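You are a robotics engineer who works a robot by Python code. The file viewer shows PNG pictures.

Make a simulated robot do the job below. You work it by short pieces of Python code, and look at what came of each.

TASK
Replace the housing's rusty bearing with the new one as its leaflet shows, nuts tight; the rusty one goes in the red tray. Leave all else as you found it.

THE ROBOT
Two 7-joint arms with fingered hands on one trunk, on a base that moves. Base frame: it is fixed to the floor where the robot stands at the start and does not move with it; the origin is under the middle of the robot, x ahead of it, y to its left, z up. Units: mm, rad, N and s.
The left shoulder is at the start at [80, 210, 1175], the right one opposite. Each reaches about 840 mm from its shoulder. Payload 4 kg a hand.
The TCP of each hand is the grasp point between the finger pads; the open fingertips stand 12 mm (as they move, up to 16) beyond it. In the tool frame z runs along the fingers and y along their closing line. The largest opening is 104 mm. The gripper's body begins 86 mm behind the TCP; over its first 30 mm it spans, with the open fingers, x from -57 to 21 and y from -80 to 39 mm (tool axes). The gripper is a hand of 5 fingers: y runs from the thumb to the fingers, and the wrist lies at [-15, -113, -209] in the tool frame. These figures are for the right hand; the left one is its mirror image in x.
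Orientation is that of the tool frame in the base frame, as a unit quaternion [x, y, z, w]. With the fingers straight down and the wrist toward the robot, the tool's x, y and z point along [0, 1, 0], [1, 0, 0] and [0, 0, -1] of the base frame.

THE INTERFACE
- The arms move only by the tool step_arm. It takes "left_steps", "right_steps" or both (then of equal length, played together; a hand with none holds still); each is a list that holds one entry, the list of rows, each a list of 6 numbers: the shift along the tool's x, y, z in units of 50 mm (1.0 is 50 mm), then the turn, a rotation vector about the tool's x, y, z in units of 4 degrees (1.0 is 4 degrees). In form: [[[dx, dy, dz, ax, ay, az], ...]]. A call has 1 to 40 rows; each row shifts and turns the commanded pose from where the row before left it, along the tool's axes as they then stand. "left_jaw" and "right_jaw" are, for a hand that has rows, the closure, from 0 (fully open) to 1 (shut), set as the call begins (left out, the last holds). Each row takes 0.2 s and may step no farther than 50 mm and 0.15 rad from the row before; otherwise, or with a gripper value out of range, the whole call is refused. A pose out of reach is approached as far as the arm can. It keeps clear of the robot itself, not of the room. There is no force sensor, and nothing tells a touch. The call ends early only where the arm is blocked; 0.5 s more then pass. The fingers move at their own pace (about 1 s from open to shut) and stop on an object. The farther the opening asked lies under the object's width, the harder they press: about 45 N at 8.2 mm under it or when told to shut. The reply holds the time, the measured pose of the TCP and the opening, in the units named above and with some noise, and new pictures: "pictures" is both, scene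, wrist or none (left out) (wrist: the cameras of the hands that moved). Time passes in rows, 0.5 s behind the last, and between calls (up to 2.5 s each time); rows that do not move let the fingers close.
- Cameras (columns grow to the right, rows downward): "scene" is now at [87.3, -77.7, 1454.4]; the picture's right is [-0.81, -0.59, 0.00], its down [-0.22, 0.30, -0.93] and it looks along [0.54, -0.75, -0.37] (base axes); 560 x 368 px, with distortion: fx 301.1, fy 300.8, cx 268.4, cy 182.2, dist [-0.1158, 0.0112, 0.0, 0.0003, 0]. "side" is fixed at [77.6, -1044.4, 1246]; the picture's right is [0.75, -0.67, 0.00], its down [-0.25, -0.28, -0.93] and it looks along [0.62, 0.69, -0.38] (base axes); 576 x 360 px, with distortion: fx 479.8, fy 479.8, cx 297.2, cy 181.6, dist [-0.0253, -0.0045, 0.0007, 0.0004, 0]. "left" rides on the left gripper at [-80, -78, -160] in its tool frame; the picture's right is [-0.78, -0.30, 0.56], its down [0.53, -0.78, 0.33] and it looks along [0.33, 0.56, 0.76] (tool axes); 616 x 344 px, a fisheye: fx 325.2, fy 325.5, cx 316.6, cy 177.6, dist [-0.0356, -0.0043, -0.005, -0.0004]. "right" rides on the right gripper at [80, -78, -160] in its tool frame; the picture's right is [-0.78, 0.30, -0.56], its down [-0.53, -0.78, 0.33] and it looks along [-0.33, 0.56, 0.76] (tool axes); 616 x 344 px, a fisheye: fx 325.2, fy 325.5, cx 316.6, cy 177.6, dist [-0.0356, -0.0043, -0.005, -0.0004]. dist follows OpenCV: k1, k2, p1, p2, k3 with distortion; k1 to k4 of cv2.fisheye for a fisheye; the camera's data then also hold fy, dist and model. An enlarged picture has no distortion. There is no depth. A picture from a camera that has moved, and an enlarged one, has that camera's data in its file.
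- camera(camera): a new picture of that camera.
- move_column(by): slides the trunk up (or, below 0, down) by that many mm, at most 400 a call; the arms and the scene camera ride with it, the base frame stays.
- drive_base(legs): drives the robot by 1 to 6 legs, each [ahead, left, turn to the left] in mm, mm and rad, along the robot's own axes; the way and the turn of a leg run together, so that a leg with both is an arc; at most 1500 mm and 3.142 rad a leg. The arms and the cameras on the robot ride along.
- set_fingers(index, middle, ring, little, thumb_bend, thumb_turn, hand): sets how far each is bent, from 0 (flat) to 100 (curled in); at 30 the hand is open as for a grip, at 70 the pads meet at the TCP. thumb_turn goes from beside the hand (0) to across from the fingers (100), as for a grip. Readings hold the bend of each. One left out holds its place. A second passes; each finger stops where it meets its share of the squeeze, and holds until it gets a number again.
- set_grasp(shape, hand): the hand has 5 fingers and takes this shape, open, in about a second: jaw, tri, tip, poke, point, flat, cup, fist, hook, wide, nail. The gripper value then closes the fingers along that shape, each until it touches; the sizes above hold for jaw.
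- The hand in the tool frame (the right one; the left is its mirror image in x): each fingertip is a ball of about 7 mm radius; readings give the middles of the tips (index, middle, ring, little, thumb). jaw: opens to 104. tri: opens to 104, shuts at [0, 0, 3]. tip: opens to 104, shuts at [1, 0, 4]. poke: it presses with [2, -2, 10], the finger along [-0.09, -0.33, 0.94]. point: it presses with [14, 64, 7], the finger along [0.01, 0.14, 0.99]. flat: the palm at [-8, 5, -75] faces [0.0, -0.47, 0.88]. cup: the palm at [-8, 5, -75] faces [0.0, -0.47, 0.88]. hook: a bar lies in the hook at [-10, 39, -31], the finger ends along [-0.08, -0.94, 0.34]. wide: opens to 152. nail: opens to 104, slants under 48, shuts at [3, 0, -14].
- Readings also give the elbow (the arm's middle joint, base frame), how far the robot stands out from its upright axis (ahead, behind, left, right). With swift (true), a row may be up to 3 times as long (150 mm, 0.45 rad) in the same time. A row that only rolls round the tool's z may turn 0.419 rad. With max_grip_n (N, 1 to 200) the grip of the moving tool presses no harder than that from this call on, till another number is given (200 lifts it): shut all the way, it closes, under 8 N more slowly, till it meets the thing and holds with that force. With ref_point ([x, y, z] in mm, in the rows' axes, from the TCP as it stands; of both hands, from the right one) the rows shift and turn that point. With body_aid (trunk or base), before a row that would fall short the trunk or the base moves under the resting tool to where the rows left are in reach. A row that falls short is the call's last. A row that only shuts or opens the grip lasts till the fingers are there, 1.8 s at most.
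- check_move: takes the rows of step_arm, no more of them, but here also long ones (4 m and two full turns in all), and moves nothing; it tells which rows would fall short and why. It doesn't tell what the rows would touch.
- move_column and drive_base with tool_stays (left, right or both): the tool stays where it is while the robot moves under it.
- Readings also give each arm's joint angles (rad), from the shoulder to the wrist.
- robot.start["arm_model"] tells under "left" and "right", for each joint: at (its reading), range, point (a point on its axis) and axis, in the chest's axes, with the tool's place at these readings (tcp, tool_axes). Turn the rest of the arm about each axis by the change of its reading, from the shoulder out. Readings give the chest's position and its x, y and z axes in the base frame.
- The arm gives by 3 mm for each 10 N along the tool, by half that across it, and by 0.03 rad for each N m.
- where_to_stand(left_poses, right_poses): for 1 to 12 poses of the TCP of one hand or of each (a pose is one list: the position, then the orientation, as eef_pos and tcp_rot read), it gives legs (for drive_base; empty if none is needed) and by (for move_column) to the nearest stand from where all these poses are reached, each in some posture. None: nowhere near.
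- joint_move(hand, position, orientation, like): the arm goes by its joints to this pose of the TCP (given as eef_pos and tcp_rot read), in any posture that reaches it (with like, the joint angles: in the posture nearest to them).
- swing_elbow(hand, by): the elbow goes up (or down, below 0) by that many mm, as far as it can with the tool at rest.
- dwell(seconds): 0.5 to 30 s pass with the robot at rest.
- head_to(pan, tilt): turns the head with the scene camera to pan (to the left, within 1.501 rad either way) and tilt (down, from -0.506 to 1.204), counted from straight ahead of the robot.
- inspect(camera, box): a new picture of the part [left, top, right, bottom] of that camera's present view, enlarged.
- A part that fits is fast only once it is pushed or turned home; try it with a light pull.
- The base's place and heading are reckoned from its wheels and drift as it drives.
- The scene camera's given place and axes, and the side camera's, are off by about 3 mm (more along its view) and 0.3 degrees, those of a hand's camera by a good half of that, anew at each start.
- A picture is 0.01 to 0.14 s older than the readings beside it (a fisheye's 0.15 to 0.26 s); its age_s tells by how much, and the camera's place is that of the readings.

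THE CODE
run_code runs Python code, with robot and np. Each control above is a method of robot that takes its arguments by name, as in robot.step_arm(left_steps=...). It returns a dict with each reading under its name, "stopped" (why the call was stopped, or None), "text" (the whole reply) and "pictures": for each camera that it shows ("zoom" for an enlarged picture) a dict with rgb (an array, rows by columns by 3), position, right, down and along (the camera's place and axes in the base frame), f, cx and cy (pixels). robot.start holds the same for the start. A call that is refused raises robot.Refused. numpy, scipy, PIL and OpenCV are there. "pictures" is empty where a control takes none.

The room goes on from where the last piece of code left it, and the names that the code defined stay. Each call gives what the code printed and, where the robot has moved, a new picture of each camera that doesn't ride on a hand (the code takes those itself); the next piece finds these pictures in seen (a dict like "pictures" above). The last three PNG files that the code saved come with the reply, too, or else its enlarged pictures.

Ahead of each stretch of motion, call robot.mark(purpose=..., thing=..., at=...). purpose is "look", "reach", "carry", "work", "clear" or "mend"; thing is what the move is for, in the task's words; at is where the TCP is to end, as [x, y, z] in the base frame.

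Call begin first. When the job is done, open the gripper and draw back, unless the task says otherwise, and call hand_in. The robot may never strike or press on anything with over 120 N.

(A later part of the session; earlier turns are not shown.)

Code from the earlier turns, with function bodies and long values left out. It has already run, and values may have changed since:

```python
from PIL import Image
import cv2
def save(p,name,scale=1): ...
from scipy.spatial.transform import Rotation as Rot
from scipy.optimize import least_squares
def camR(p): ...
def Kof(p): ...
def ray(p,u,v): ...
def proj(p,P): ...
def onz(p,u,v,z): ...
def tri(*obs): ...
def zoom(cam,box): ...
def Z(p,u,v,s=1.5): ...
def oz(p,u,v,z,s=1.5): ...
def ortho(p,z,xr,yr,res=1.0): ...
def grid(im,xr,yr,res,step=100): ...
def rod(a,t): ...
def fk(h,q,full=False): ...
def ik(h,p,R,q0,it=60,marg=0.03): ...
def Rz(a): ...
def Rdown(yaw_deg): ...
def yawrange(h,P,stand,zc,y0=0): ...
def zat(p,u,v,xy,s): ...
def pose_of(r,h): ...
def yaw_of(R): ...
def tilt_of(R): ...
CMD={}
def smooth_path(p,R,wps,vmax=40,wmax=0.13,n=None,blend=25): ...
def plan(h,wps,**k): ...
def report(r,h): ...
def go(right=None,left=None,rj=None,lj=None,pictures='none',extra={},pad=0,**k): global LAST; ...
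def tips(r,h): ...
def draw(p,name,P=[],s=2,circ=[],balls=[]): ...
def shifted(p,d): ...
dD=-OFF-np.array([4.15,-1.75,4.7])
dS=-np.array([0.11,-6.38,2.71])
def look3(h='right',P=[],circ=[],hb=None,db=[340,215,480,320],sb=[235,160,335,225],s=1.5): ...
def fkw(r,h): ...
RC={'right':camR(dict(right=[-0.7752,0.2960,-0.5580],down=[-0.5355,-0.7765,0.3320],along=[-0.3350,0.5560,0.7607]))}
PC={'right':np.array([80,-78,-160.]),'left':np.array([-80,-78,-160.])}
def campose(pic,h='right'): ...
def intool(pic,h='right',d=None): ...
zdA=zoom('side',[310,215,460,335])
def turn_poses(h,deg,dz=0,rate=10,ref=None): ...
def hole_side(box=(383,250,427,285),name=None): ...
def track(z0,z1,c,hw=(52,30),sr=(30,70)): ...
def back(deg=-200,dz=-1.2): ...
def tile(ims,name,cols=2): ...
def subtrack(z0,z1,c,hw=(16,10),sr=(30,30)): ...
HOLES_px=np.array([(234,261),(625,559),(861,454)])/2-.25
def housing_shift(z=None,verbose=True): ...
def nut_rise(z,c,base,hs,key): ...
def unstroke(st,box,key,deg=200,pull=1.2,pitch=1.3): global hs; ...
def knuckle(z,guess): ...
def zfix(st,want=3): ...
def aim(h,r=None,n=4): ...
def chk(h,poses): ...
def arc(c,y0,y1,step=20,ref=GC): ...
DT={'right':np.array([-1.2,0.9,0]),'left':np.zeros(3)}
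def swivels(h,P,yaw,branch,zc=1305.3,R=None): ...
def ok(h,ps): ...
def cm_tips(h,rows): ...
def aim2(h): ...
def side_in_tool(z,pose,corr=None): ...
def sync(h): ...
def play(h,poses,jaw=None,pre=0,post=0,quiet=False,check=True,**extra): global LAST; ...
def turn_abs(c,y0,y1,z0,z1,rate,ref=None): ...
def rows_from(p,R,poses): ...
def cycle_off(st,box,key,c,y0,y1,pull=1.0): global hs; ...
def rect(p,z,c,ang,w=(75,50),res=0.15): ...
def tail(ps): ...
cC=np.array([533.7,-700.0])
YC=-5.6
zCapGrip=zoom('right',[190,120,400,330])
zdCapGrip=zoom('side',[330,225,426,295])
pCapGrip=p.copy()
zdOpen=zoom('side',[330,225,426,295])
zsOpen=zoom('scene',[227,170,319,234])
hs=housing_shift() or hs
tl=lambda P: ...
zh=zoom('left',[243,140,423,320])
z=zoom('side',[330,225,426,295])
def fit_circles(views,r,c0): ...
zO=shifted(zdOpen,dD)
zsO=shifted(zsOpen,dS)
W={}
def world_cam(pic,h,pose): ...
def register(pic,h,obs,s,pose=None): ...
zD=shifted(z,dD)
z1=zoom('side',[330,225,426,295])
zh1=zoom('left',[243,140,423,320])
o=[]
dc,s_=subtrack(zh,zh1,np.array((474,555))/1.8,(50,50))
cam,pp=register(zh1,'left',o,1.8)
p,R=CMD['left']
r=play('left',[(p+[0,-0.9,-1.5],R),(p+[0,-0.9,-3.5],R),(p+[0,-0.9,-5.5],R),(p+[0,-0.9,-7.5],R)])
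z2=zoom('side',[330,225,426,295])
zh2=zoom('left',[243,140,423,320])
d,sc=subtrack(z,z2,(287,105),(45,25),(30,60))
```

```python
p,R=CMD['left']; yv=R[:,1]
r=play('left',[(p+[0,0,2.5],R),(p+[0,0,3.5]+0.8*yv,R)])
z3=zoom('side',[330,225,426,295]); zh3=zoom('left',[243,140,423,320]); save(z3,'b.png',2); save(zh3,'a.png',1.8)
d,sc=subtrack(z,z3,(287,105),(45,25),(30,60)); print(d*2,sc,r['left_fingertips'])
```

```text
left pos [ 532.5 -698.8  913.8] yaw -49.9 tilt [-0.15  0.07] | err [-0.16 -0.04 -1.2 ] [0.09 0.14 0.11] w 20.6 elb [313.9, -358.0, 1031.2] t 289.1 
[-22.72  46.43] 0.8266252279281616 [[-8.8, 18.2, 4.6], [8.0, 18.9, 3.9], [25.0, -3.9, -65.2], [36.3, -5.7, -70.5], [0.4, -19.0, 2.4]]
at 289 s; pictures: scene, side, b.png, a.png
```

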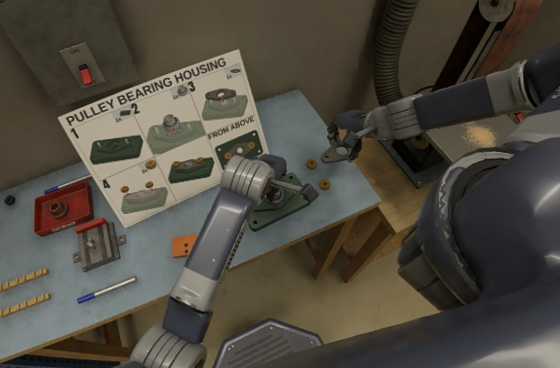

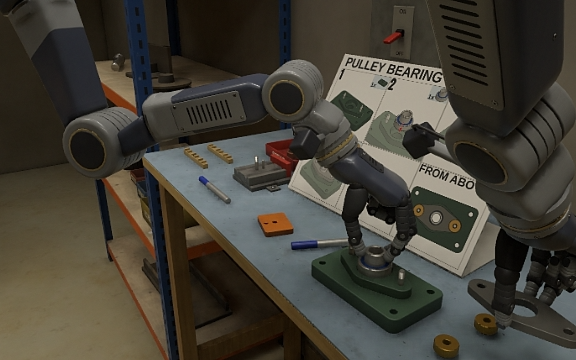

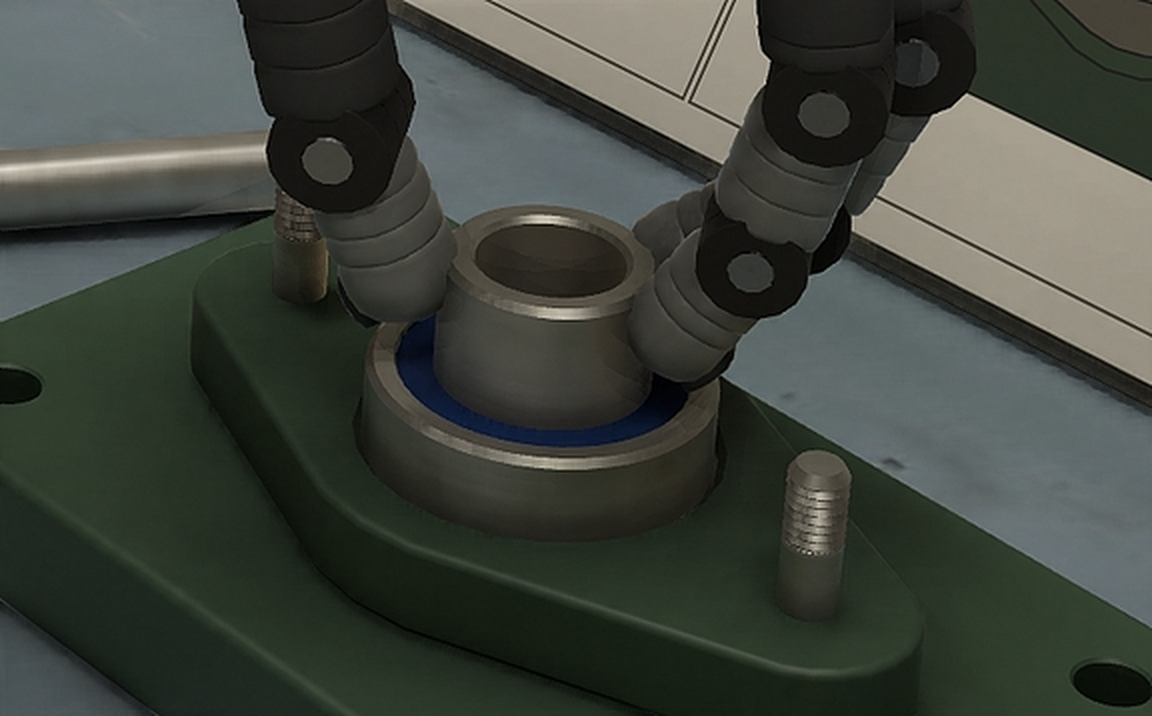

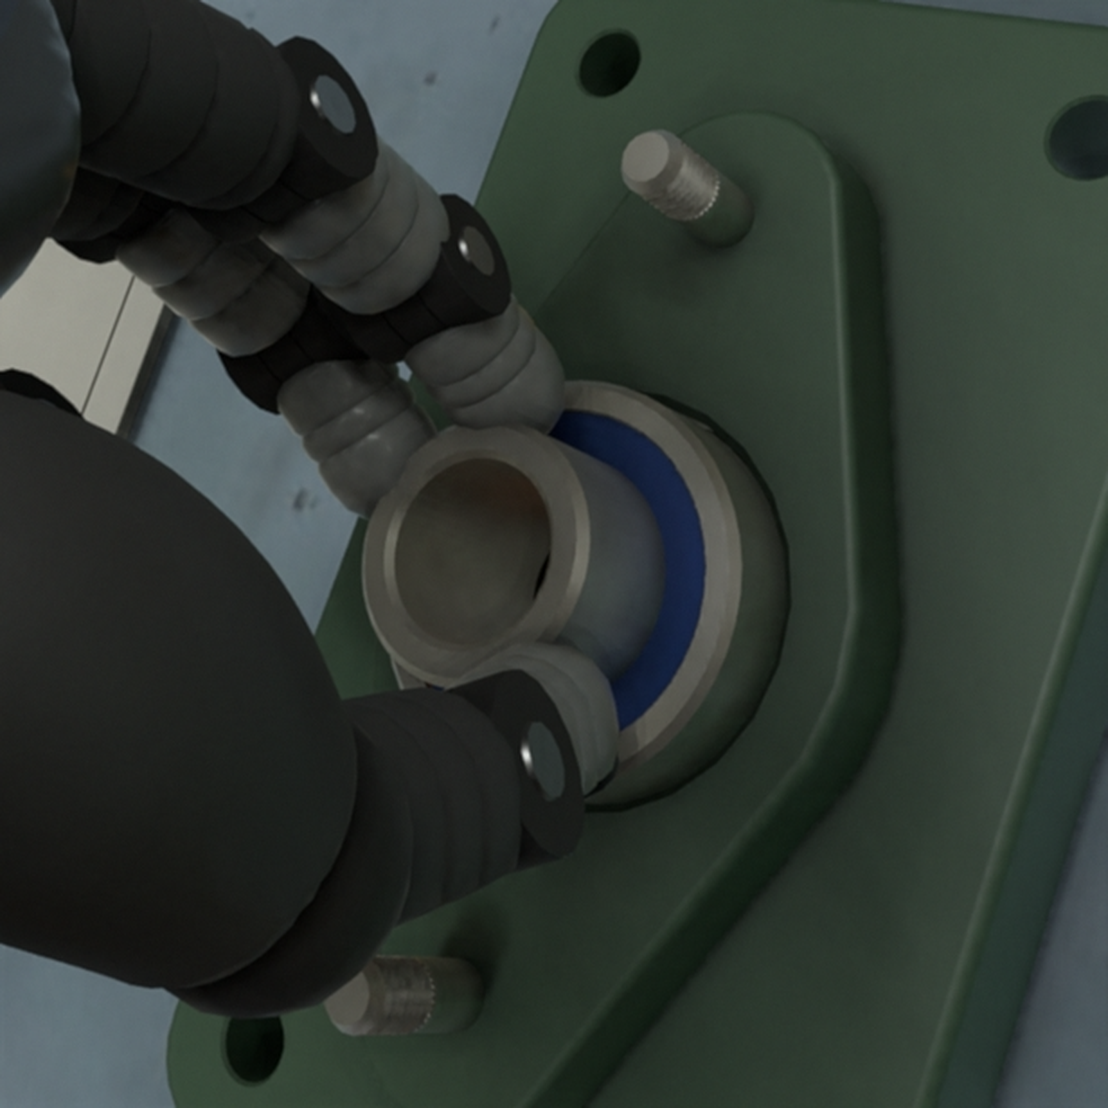

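```python
cam,pp=register(zh3,'left',[(W['studR'],(650,157)),(W['studL'],(349,996)),(W['hFR'],(610,63)),(W['hFL'],(254,1048))],1.8)
zD=shifted(z3,dD)
print('collar',tri(Z(cam,477,552,1.8),Z(zD,551,258,2)))
def edge_fit(views,circles,x0,iters=4,search=(5,4,3,2.5),show=None):
    """circles: per view list of (radius, depth below origin, a0,a1 (deg, world), polarity); x=[x,y,z,tx,ty]"""
    x=np.array(x0,float)
    def P(x,r,dz,a):
        Rm=Rot.from_rotvec([-x[4]/100,x[3]/100,0]).as_matrix(); return x[:3]+np.stack([r*np.cos(a),r*np.sin(a),-dz+0*a],1)@Rm.T
    from scipy.ndimage import map_coordinates as mc
    for it in range(iters):
        data=[]
        for cam,cs in zip(views,circles):
            g=cv2.GaussianBlur(cam['rgb'].astype(np.float32),(0,0),0.8)
            for r,dz,a0,a1 in cs:
                a=np.radians(np.arange(a0,a1,4.)); uv=proj(cam,P(x,r,dz,a)); t=proj(cam,P(x,r,dz,a+.01))-uv; t/=np.linalg.norm(t,axis=1)[:,None]; n=np.c_[t[:,1],-t[:,0]]
                s=np.arange(-search[it],search[it]+.01,.25); Q=uv[:,None]+s[None,:,None]*n[:,None]
                gr=sum((mc(g[...,k],[Q[...,1]+.5*n[:,1:],Q[...,0]+.5*n[:,:1]],order=1)-mc(g[...,k],[Q[...,1]-.5*n[:,1:],Q[...,0]-.5*n[:,:1]],order=1))**2 for k in range(3))
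                j=gr.argmax(1); data.append((cam,r,dz,a,Q[np.arange(len(a)),j],n))
        f=lambda x:np.concatenate([((proj(c,P(x,r,dz,a))-q)*n).sum(1) for c,r,dz,a,q,n in data])
        o=least_squares(f,x,loss='cauchy',f_scale=0.7); x=o.x
    if show:
        for cam,cs,name in zip(views,circles,show):
            draw(cam,name,P=[q for r,dz,a0,a1 in cs for q in P(x,r,dz,np.radians(np.arange(a0,a1,15.)))],s=2)
    return x,np.median(np.abs(o.fun))
# bore mouth, blue seal's outer edge
x,e=edge_fit([cam,zD],[[(10,0.8,0,360),(19.3,16.8,-175,-70)],[(10,0.8,20,200),(19.3,16.8,150,275)]],[534,-700.3,913.5,0,0],show=['a.png','b.png']); print(x,e)
```

```text
reg [ 1.12 -2.7  -4.23] -0.31 res [-1.2 -0.9  0.5  2.1  0.7  0.7  0.1 -2.1]
collar (array([ 532.79, -701.14,  914.29]), [0.4, 0.4])
[ 533.56 -700.98  914.51    1.      0.6 ] 0.4453330267228287
at 289 s; pictures: a.png, b.png
```

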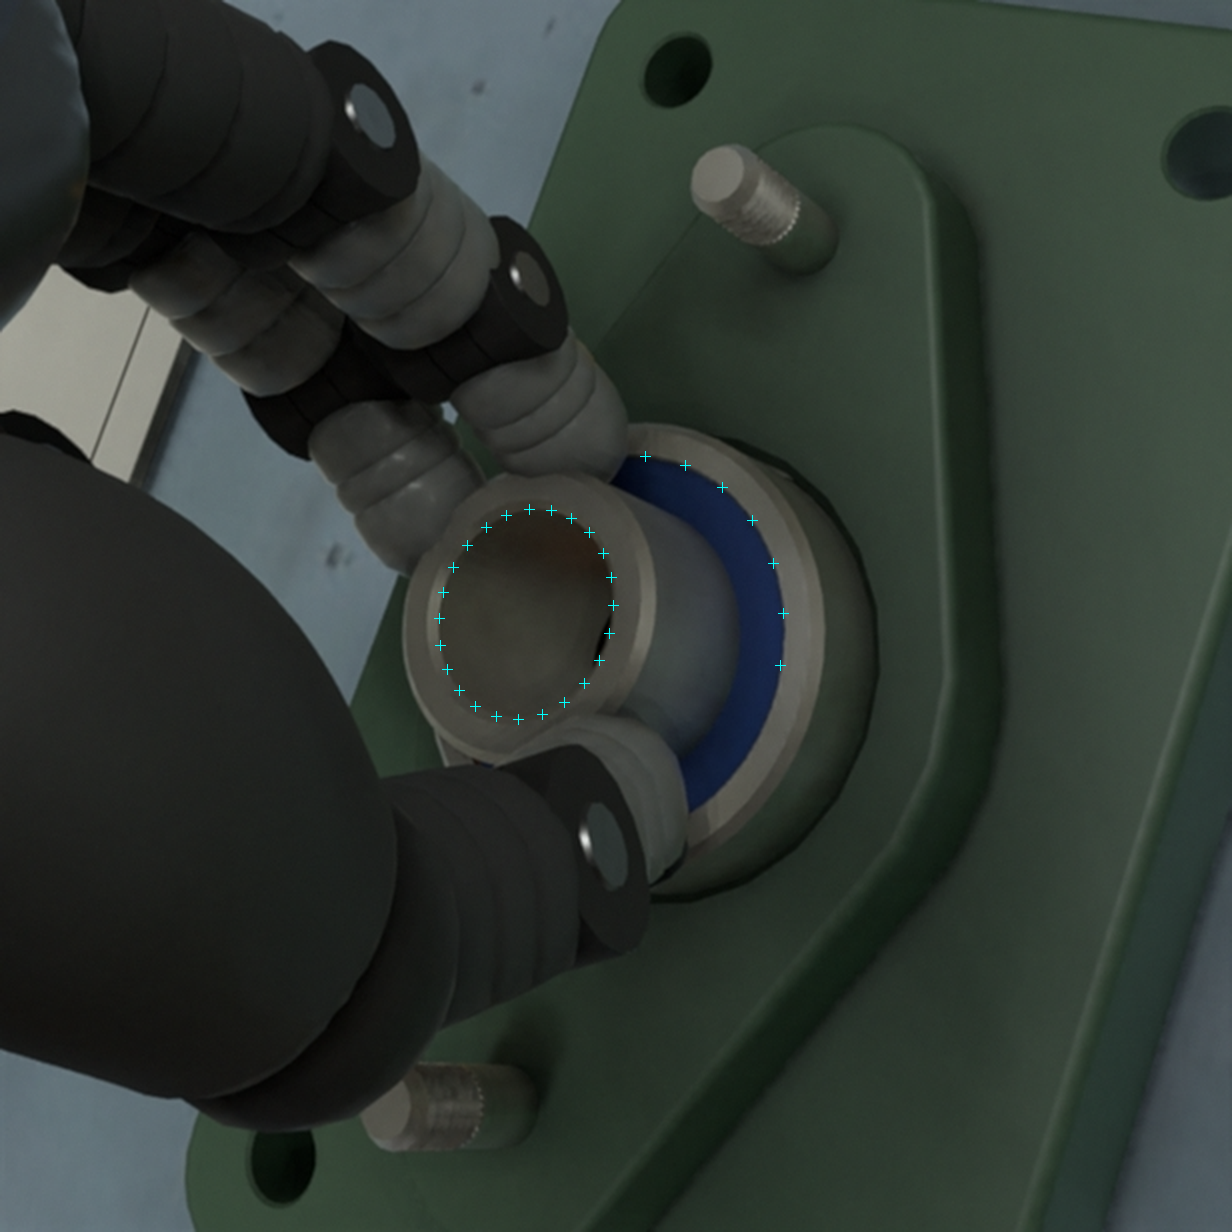

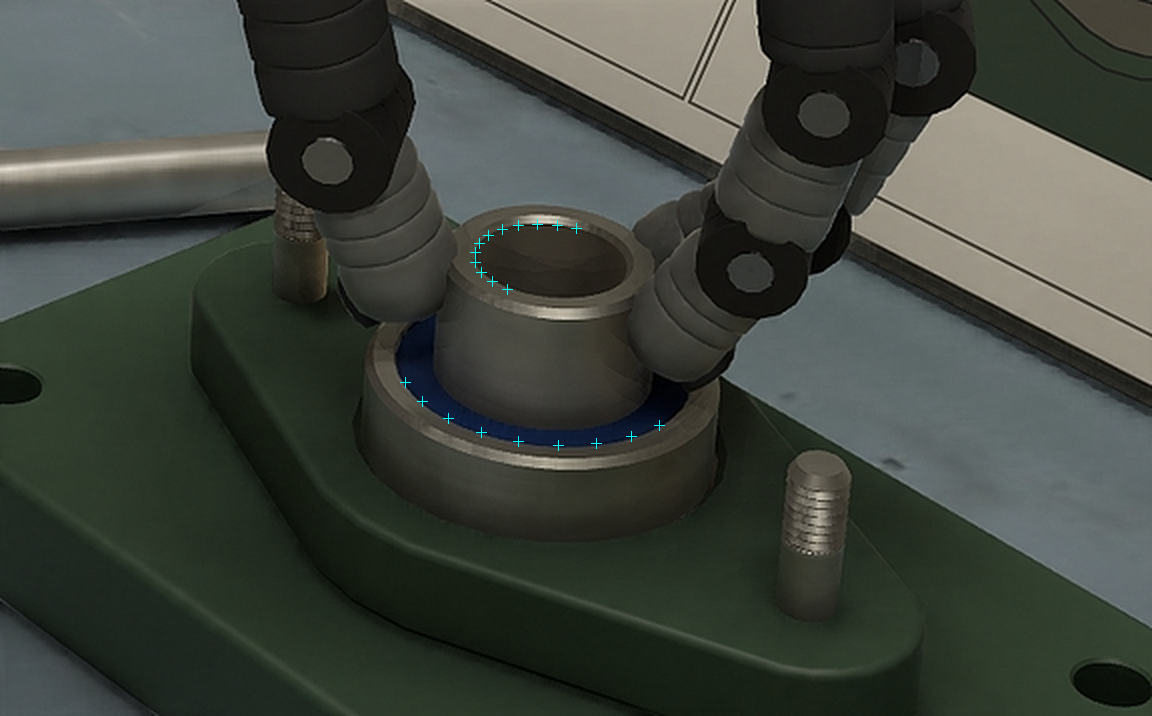

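```python
p,R=CMD['left']
r=play('left',[(p+[0.2,0,-dz],R) for dz in (1.5,3,4.5,6)])
z4=zoom('side',[330,225,426,295]); zh4=zoom('left',[243,140,423,320]); save(z4,'b.png',2); save(zh4,'a.png',1.4)
d,sc=subtrack(z3,z4,(276,129),(45,25),(30,60)); print(d*2,sc,r['left_fingertips'])
```

```text
left pos [ 531.9 -699.8  909.6] yaw -49.9 tilt [-0.11 -0.04] | err [-0.96 -1.04  0.6 ] [-0.01  0.1   0.11] w 22.6 elb [312.8, -358.7, 1031.7] t 290.4 
[-3.37 36.95] 0.8870705962181091 [[-8.3, 18.4, 3.8], [9.0, 18.6, 3.9], [25.0, -3.9, -65.2], [36.3, -5.7, -70.5], [0.4, -19.0, 2.4]]
at 290 s; pictures: scene, side, b.png, a.png
```

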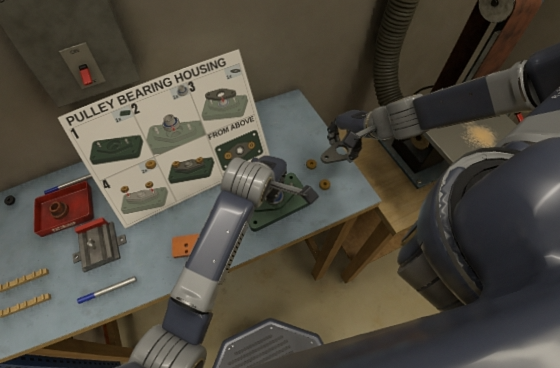

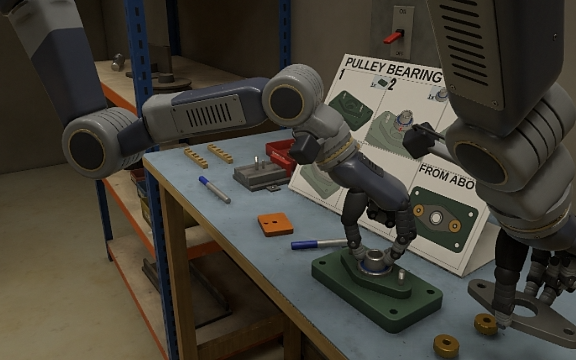

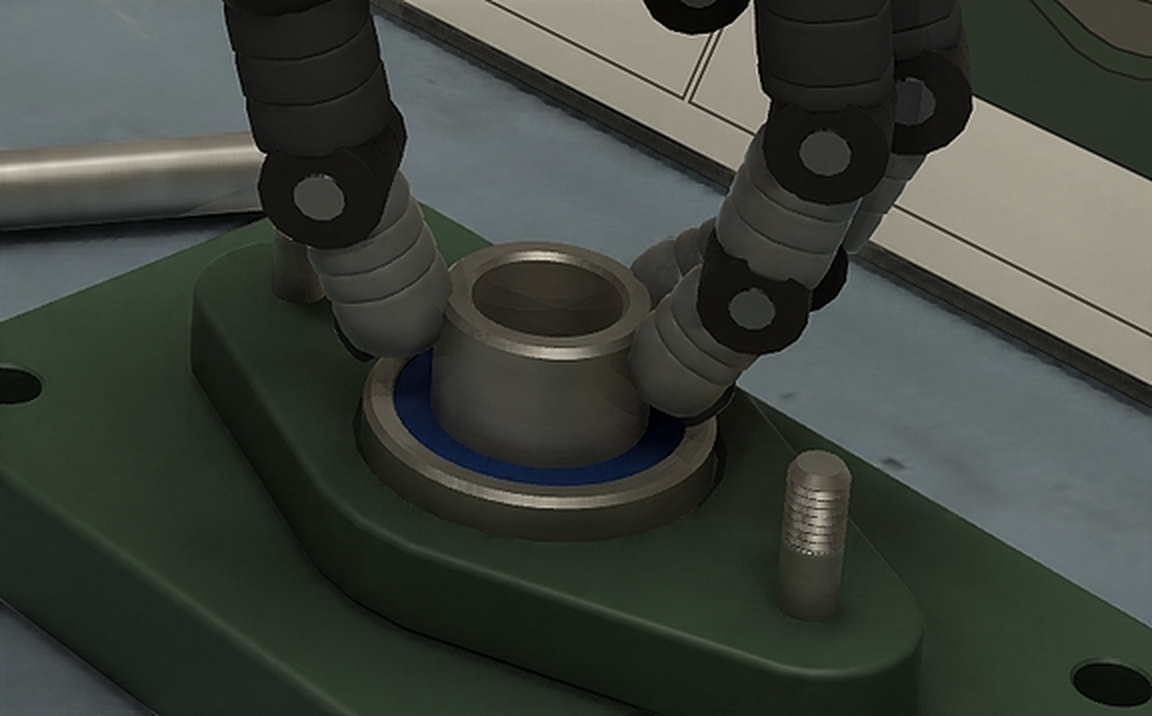

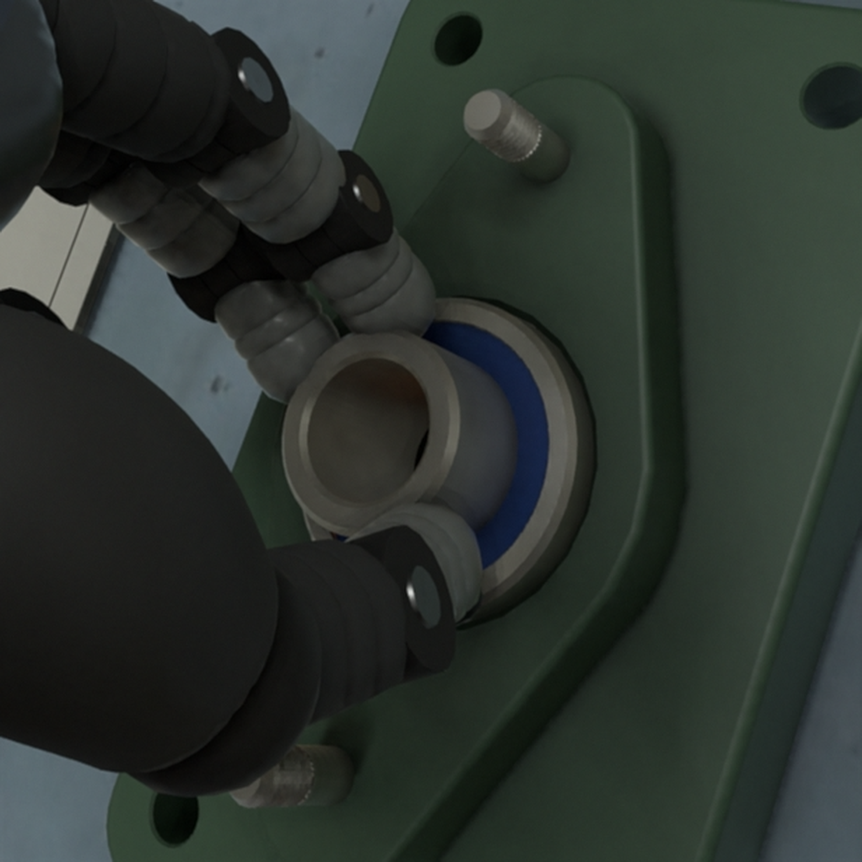

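```python
p,R=CMD['left']
r=play('left',[(p+[0.3,0.2,-dz],R) for dz in (2.5,5,7,9)])
z5=zoom('side',[330,225,426,295]); tile([z5['rgb'],zdOpen['rgb']],'b.png')
d,sc=subtrack(z4,z5,(274,147),(45,25),(30,60)); print(d*2,sc,r['left_fingertips']); hs=housing_shift() or hs
save(zoom('right',[190,120,400,330]),'c.png',1.4)
```

```text
left pos [ 532.  -699.3  901.5] yaw -50.0 tilt [-0.03 -0.25] | err [-1.16 -0.74  1.5 ] [-0.23  0.02 -0.03] w 23.1 elb [312.6, -355.9, 1029.4] t 291.7 
[-2.87 33.51] 0.9543842673301697 [[-9.5, 16.8, 4.1], [7.9, 16.9, 3.0], [25.0, -3.9, -65.2], [36.3, -5.7, -70.5], [0.4, -19.0, 2.4]]
housing turn 3.86 shift at R [-5.13 -0.36] L [-11.44   0.49] n 3
at 292 s; pictures: scene, side, b.png, c.png
```

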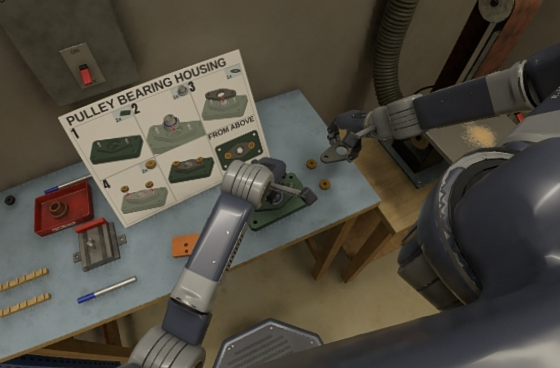

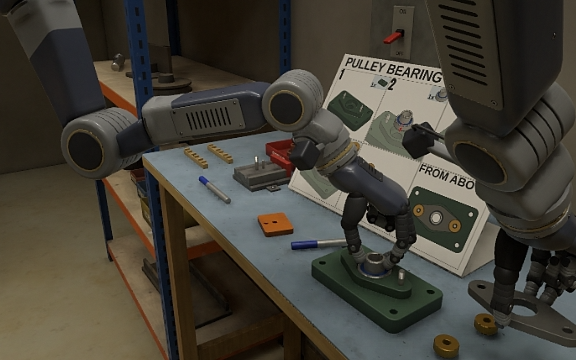

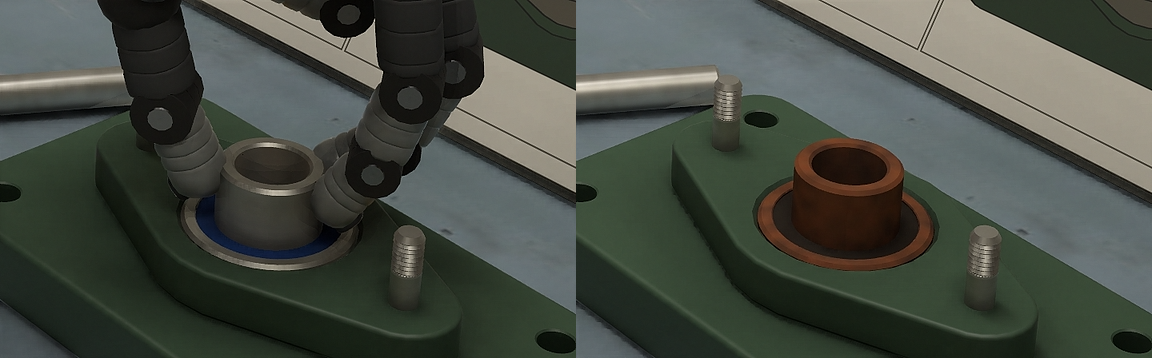

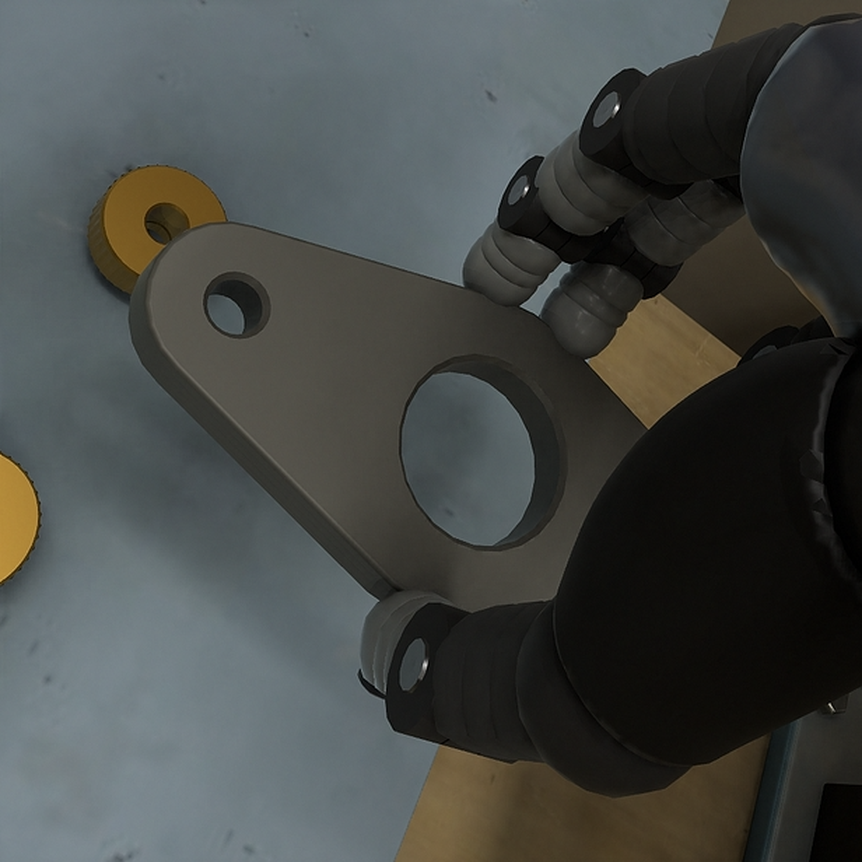

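```python
robot.mark(purpose='clear',thing='the new bearing',at=[560,-340,1000])
p,R=CMD['left']
r=play('left',[(p+[0,0,4],R),(p+[0,0,20],R),(p+[0,3,45],R)],jaw=0.6,pre=2,quiet=True)
zSeated=zoom('side',[330,225,426,295])
robot.mark(purpose='carry',thing='the cap',at=[533,-700,898])
sync('right'); p,R=CMD['right']; RC_=Rdown(YC)
psR=smooth_path(p,R,[(pCapGrip+[0,-12,43],RC_),(pCapGrip+[0,0,38],RC_),(pCapGrip+[0,0,27],RC_)],vmax=28,blend=10)
psL=smooth_path(*CMD['left'],[(np.array([545,-600,985.]),Rdown(-54)),(np.array([560,-340,1000.]),Rdown(-65))],vmax=45)
n=max(len(psL),len(psR)+2); psR=[(p,R)]*(n-len(psR))+psR; psL=psL+[psL[-1]]*(n-len(psL))
a=dict(right_steps=[rows_from(*CMD['right'],psR)],left_steps=[rows_from(*CMD['left'],psL)])
t=robot.check_move(**a)['text']; print(t.split('\n')[0],n)
assert t.startswith('every row')
r=robot.step_arm(**a); LAST=r; CMD['right']=psR[-1]; CMD['left']=psL[-1]; report(r,'right'); report(r,'left'); print(r['right_joint angles'],sync('right'),'out of reach' in r['text'])
zh=zoom('right',[170,110,400,340]); save(zh,'a.png',1.8)
z=zoom('side',[330,215,430,295]); save(z,'b.png',2)
Lp=robot.camera(camera='left')['pictures']['left']; uv=proj(Lp,np.r_[cC,905])[0]; print(uv)
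zl=zoom('left',[uv[0]-52,max(0,uv[1]-52),uv[0]+52,max(0,uv[1]-52)+104]); save(zl,'c.png',1.6)
```

```text
every row is in reach 11
right pos [ 534.  -702.3  924.9] yaw -5.5 tilt [-0.08 -0.08] | err [ 0.6 -2.3  0.3] [-0.08  0.08  0.09] w 48.5 elb [305.4, -940.5, 1283.3] t 297.2 
left pos [ 559.4 -339.3 1000.2] yaw -65.2 tilt [-0.09 -0.14] | err [-0.6  0.7  0.2] [-0.14  0.09 -0.18] w 42.2 elb [304.6, -274.7, 1007.7] t 297.2 
[1.002, 1.454, -2.274, 2.035, 0.311, -0.911, 1.635] (array([ 0.05, -0.05,  0.4 ]), array([-0.01,  0.04, -0.  ])) False
[388.2  -17.21]
at 297 s; pictures: scene, side, a.png, b.png, c.png
```

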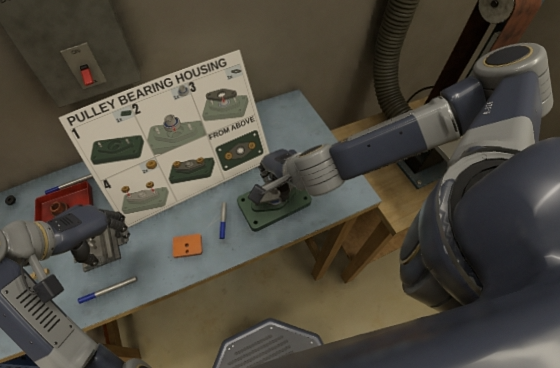

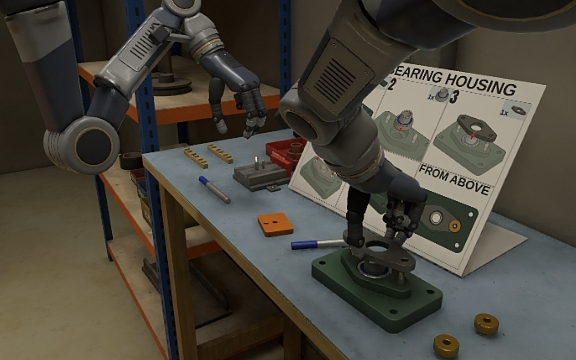

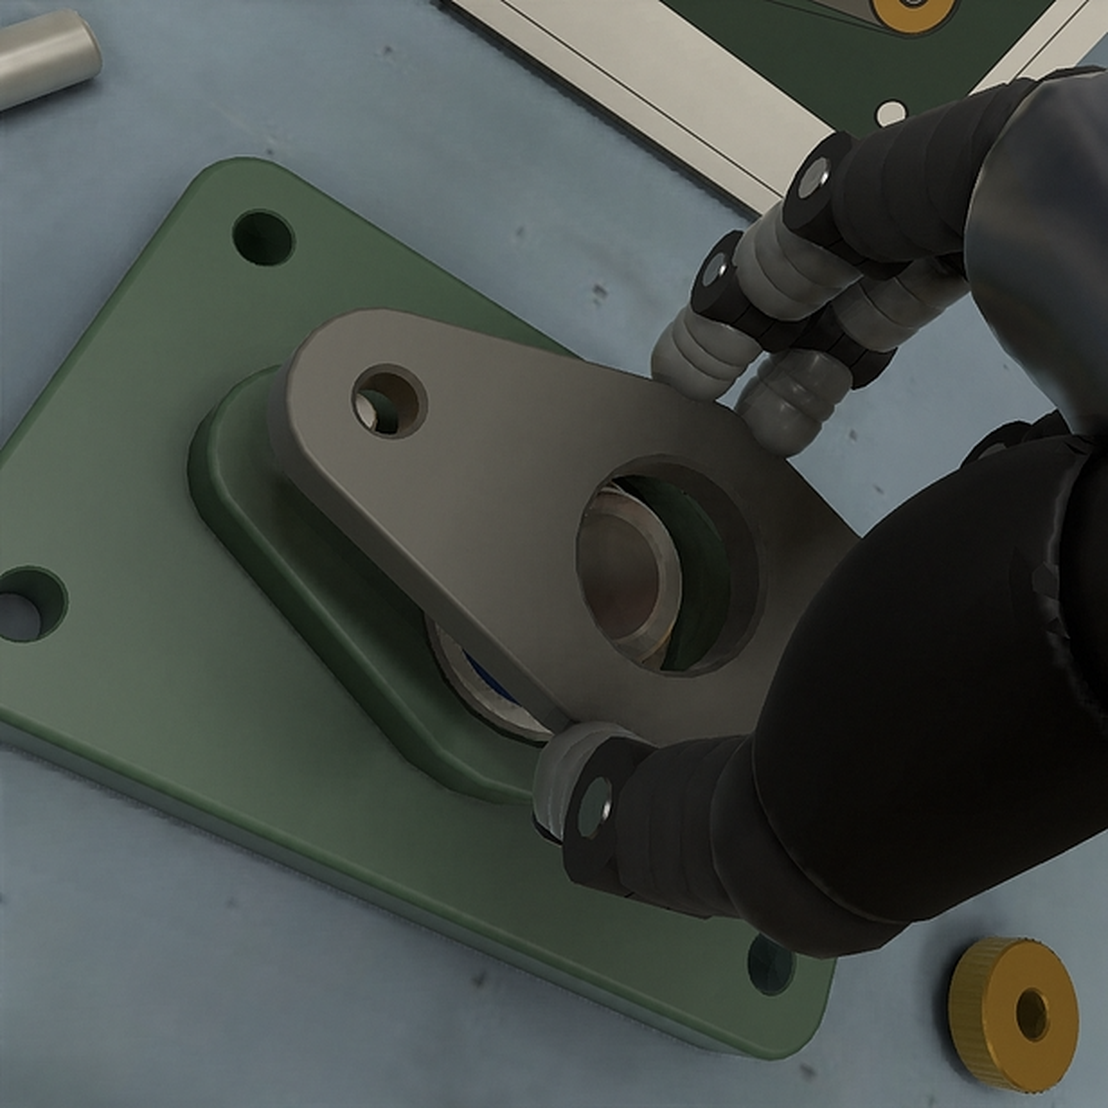

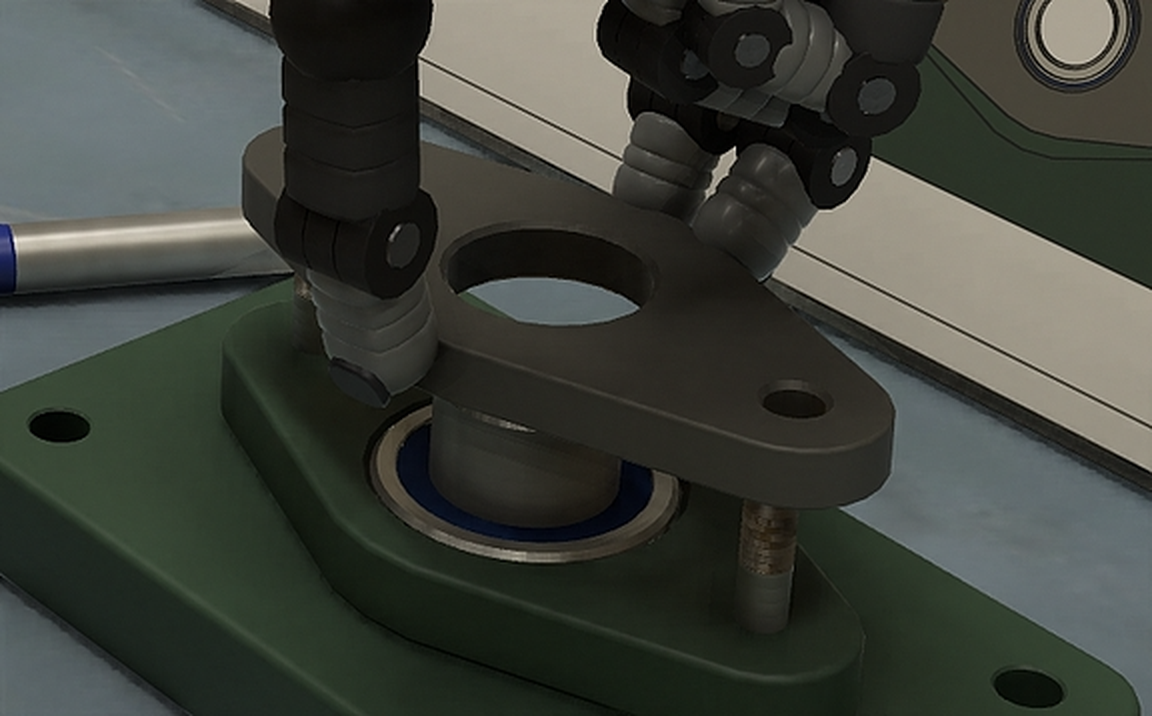

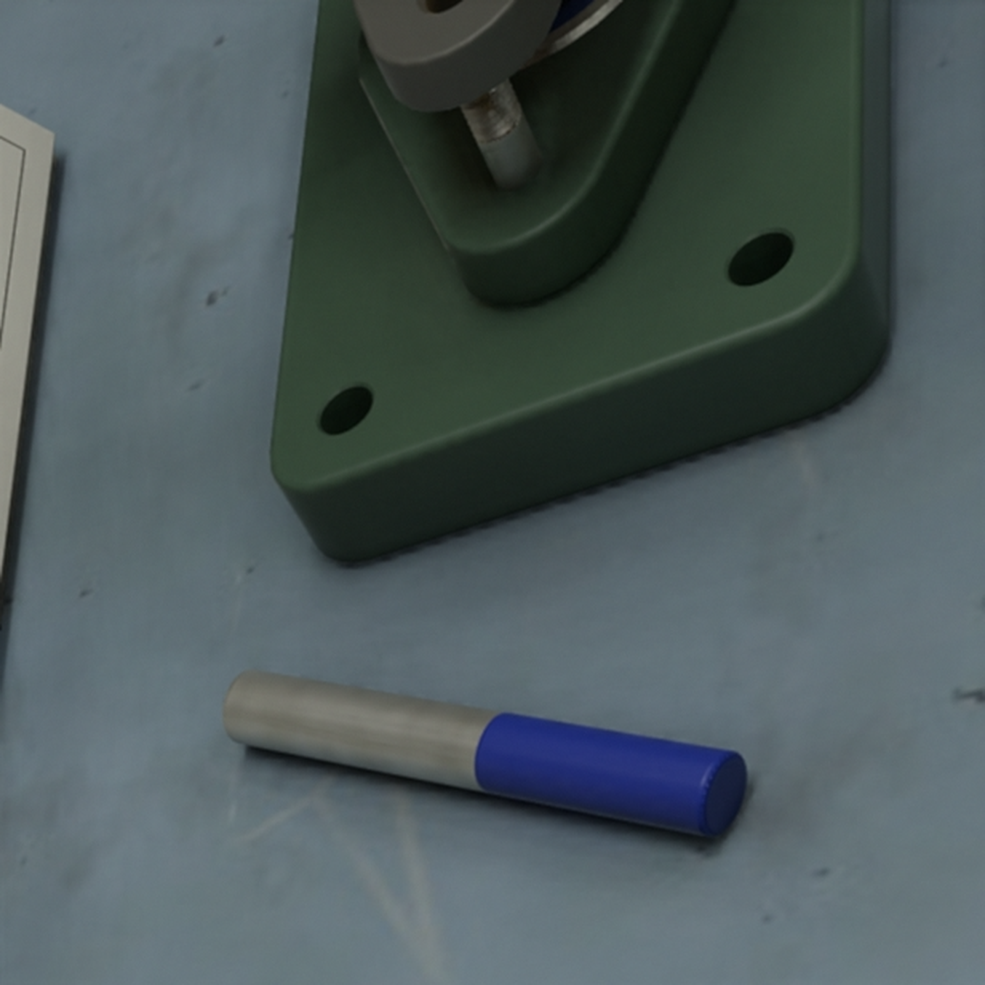

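```python
hz=housing_shift()['z']; hzD=shifted(hz,dD)
for k,c in zip(('hNL','hNR','hFR2'),HOLES_px):
    d,sc=subtrack(zdA,hz,c); W[k]=onz(hzD,*(c+d),872.8); print(k,W[k])
save(zCapGrip,'a.png',1.8)
cam,pp=register(zh,'right',[(W['hFL'],(264,237)),(W['hNL'],(27,603)),(W['hNR'],(771,963))],1.8)
zD=shifted(z,dD)
C,e=tri(Z(cam,671,566,1.8),Z(zD,548,272,2)); print('centre',C,e)
HL=oz(cam,389,401,C[2],1.8); HR=oz(zD,795,400,C[2],2); print(HL,HR,np.linalg.norm(HL-HR),HL-W['studL'],HR-W['studR'],C-(W['studL']+W['studR'])/2)
```

```text
housing turn 3.83 shift at R [-5.15 -0.35] L [-11.41   0.49] n 3
hNL [ 505.8  -628.08  872.8 ]
hNR [ 491.95 -766.41  872.8 ]
hFR2 [ 561.05 -773.34  872.8 ]
reg [-0.06 -1.21  0.45] -0.17 res [ 1.5  0.2 -1.2  0.3 -0.1 -0.6]
centre [ 532.74 -702.16  921.7 ] [1.0, 1.0]
[ 536.26 -653.92  921.7 ] [ 531.93 -748.61  921.7 ] 94.78927644436207 [-1.75 -0.25 14.2 ] [ 3.39 -0.14 14.2 ] [-0.53 -1.09 14.2 ]
at 297 s; pictures: a.png
```

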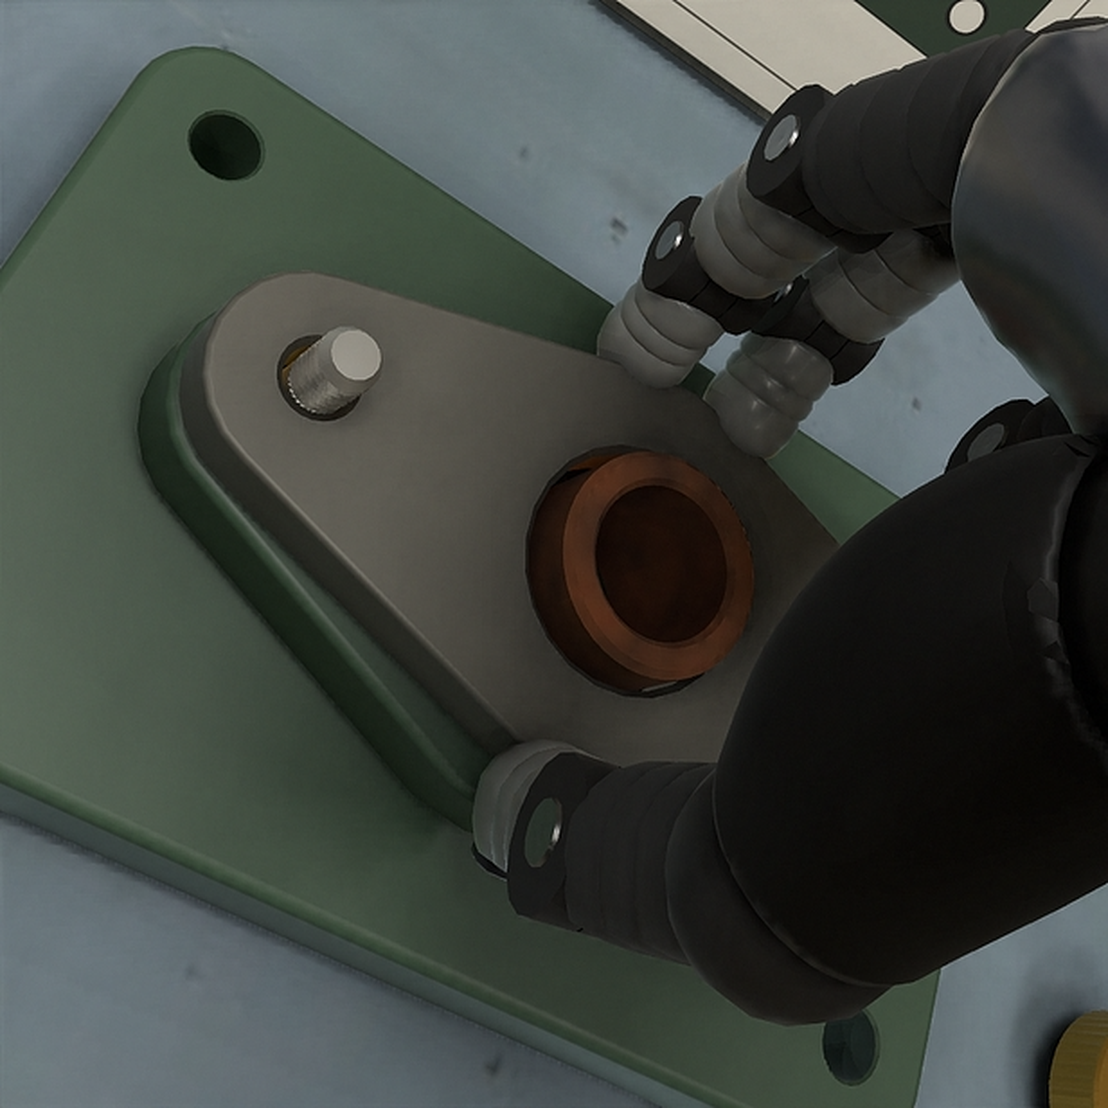

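```python
from scipy.ndimage import map_coordinates as mc
def gen_fit(views,curves,x0,model,search=(6,4,3,2.5),free=None,show=None,ss=(1.8,2)):
    """curves[i]: list of callables f(x)->(N,3) world points along an edge"""
    x=np.array(x0,float); free=np.arange(len(x)) if free is None else np.array(free)
    G=[cv2.GaussianBlur(c['rgb'].astype(np.float32),(0,0),0.8) for c in views]
    for sr in search:
        data=[]
        for cam,g,cs in zip(views,G,curves):
            for cv_ in cs:
                uv=proj(cam,model(x,cv_)); t=np.gradient(uv,axis=0); t/=np.linalg.norm(t,axis=1)[:,None]; n=np.c_[t[:,1],-t[:,0]]
                s=np.arange(-sr,sr+.01,.25); Q=uv[:,None]+s[None,:,None]*n[:,None]
                gr=sum((mc(g[...,k],[Q[...,1]+.5*n[:,1:],Q[...,0]+.5*n[:,:1]],order=1)-mc(g[...,k],[Q[...,1]-.5*n[:,1:],Q[...,0]-.5*n[:,:1]],order=1))**2 for k in range(3))
                data.append((cam,cv_,Q[np.arange(len(uv)),gr.argmax(1)],n))
        def f(y):
            xx=x.copy(); xx[free]=y; return np.concatenate([((proj(c,model(xx,cv_))-q)*n).sum(1) for c,cv_,q,n in data])
        o=least_squares(f,x[free],loss='cauchy',f_scale=0.7); x[free]=o.x
    if show:
        for cam,cs,name,s in zip(views,curves,show,ss):
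            im=draw(cam,name,s=s)
            for cv_ in cs:
                for u,v in (proj(cam,model(x,cv_))+.5)*s-.5: cv2.circle(im,(int(round(u*8)),int(round(v*8))),8,(0,255,0),-1,cv2.LINE_AA,3)
            Image.fromarray(im).save(name)
    return x,np.median(np.abs(o.fun))
# x: pos(3), rot about x,y (deg), yaw(deg), r_centre, r_end, halfwidth, r_hole
def capmodel(x,cv_):
    kind=cv_[0]; S_=47.6
    if kind=='arc':
        _,cy,ri,a0,a1,dz=cv_; a=np.radians(np.linspace(a0,a1,int(abs(a1-a0)/(6 if ri==6 else 12))+2)); r=x[ri]; P=np.stack([r*np.cos(a),cy*S_+r*np.sin(a),dz+0*a],1)
    else:
        _,sx,sy,t0,t1,dz=cv_; al=np.arcsin((x[8]-x[7])/S_); nrm=np.array([sx*np.cos(al),sy*np.sin(al),0]); A=x[8]*nrm; B=np.array([0,sy*S_,0])+x[7]*nrm
        P=A+np.linspace(t0,t1,16)[:,None]*(B-A)+[0,0,dz]
    return x[:3]+P@(Rot.from_rotvec(np.radians([x[3],x[4],0])).as_matrix()@Rz(np.radians(x[5]))).T
curH=[('line',1,1,.3,1,-.5),('arc',1,7,20,75,-.5),('arc',0,6,80,250,0),('arc',1,9,90,260,0),('line',1,-1,.1,.3,-.5)]
curD=[('line',1,-1,.35,1,-.5),('arc',-1,7,-45,-16,-.5),('arc',0,6,150,270,0),('arc',-1,9,150,270,0),('line',-1,-1,.1,1,-8.8),('arc',-1,7,196,290,-8.8),('arc',1,7,80,125,-.5)]
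cam0,pp0=register(zCapGrip,'right',[(W['hFL'],(226,146)),(W['studL'],(354,355)),(W['hNR'],(851,1048))],1.8,pose=(pCapGrip,RC_))
x0,e=gen_fit([cam0,shifted(zdCapGrip,dD)],[curH,curD],[533.5,-700.8,896.6,0,0,-5.7,16,14,27.5,5.2],capmodel,show=['a.png','b.png']); print(x0,e)
```

```text
reg [ 0.67 -0.26  0.17] -0.08 res [-0.  -2.2  0.6  1.9 -0.7 -0.2]
[ 533.94 -700.86  896.55    0.16    0.18   -5.25   16.01   13.95   27.88    4.84] 0.2630556011093196
at 297 s; pictures: a.png, b.png
```

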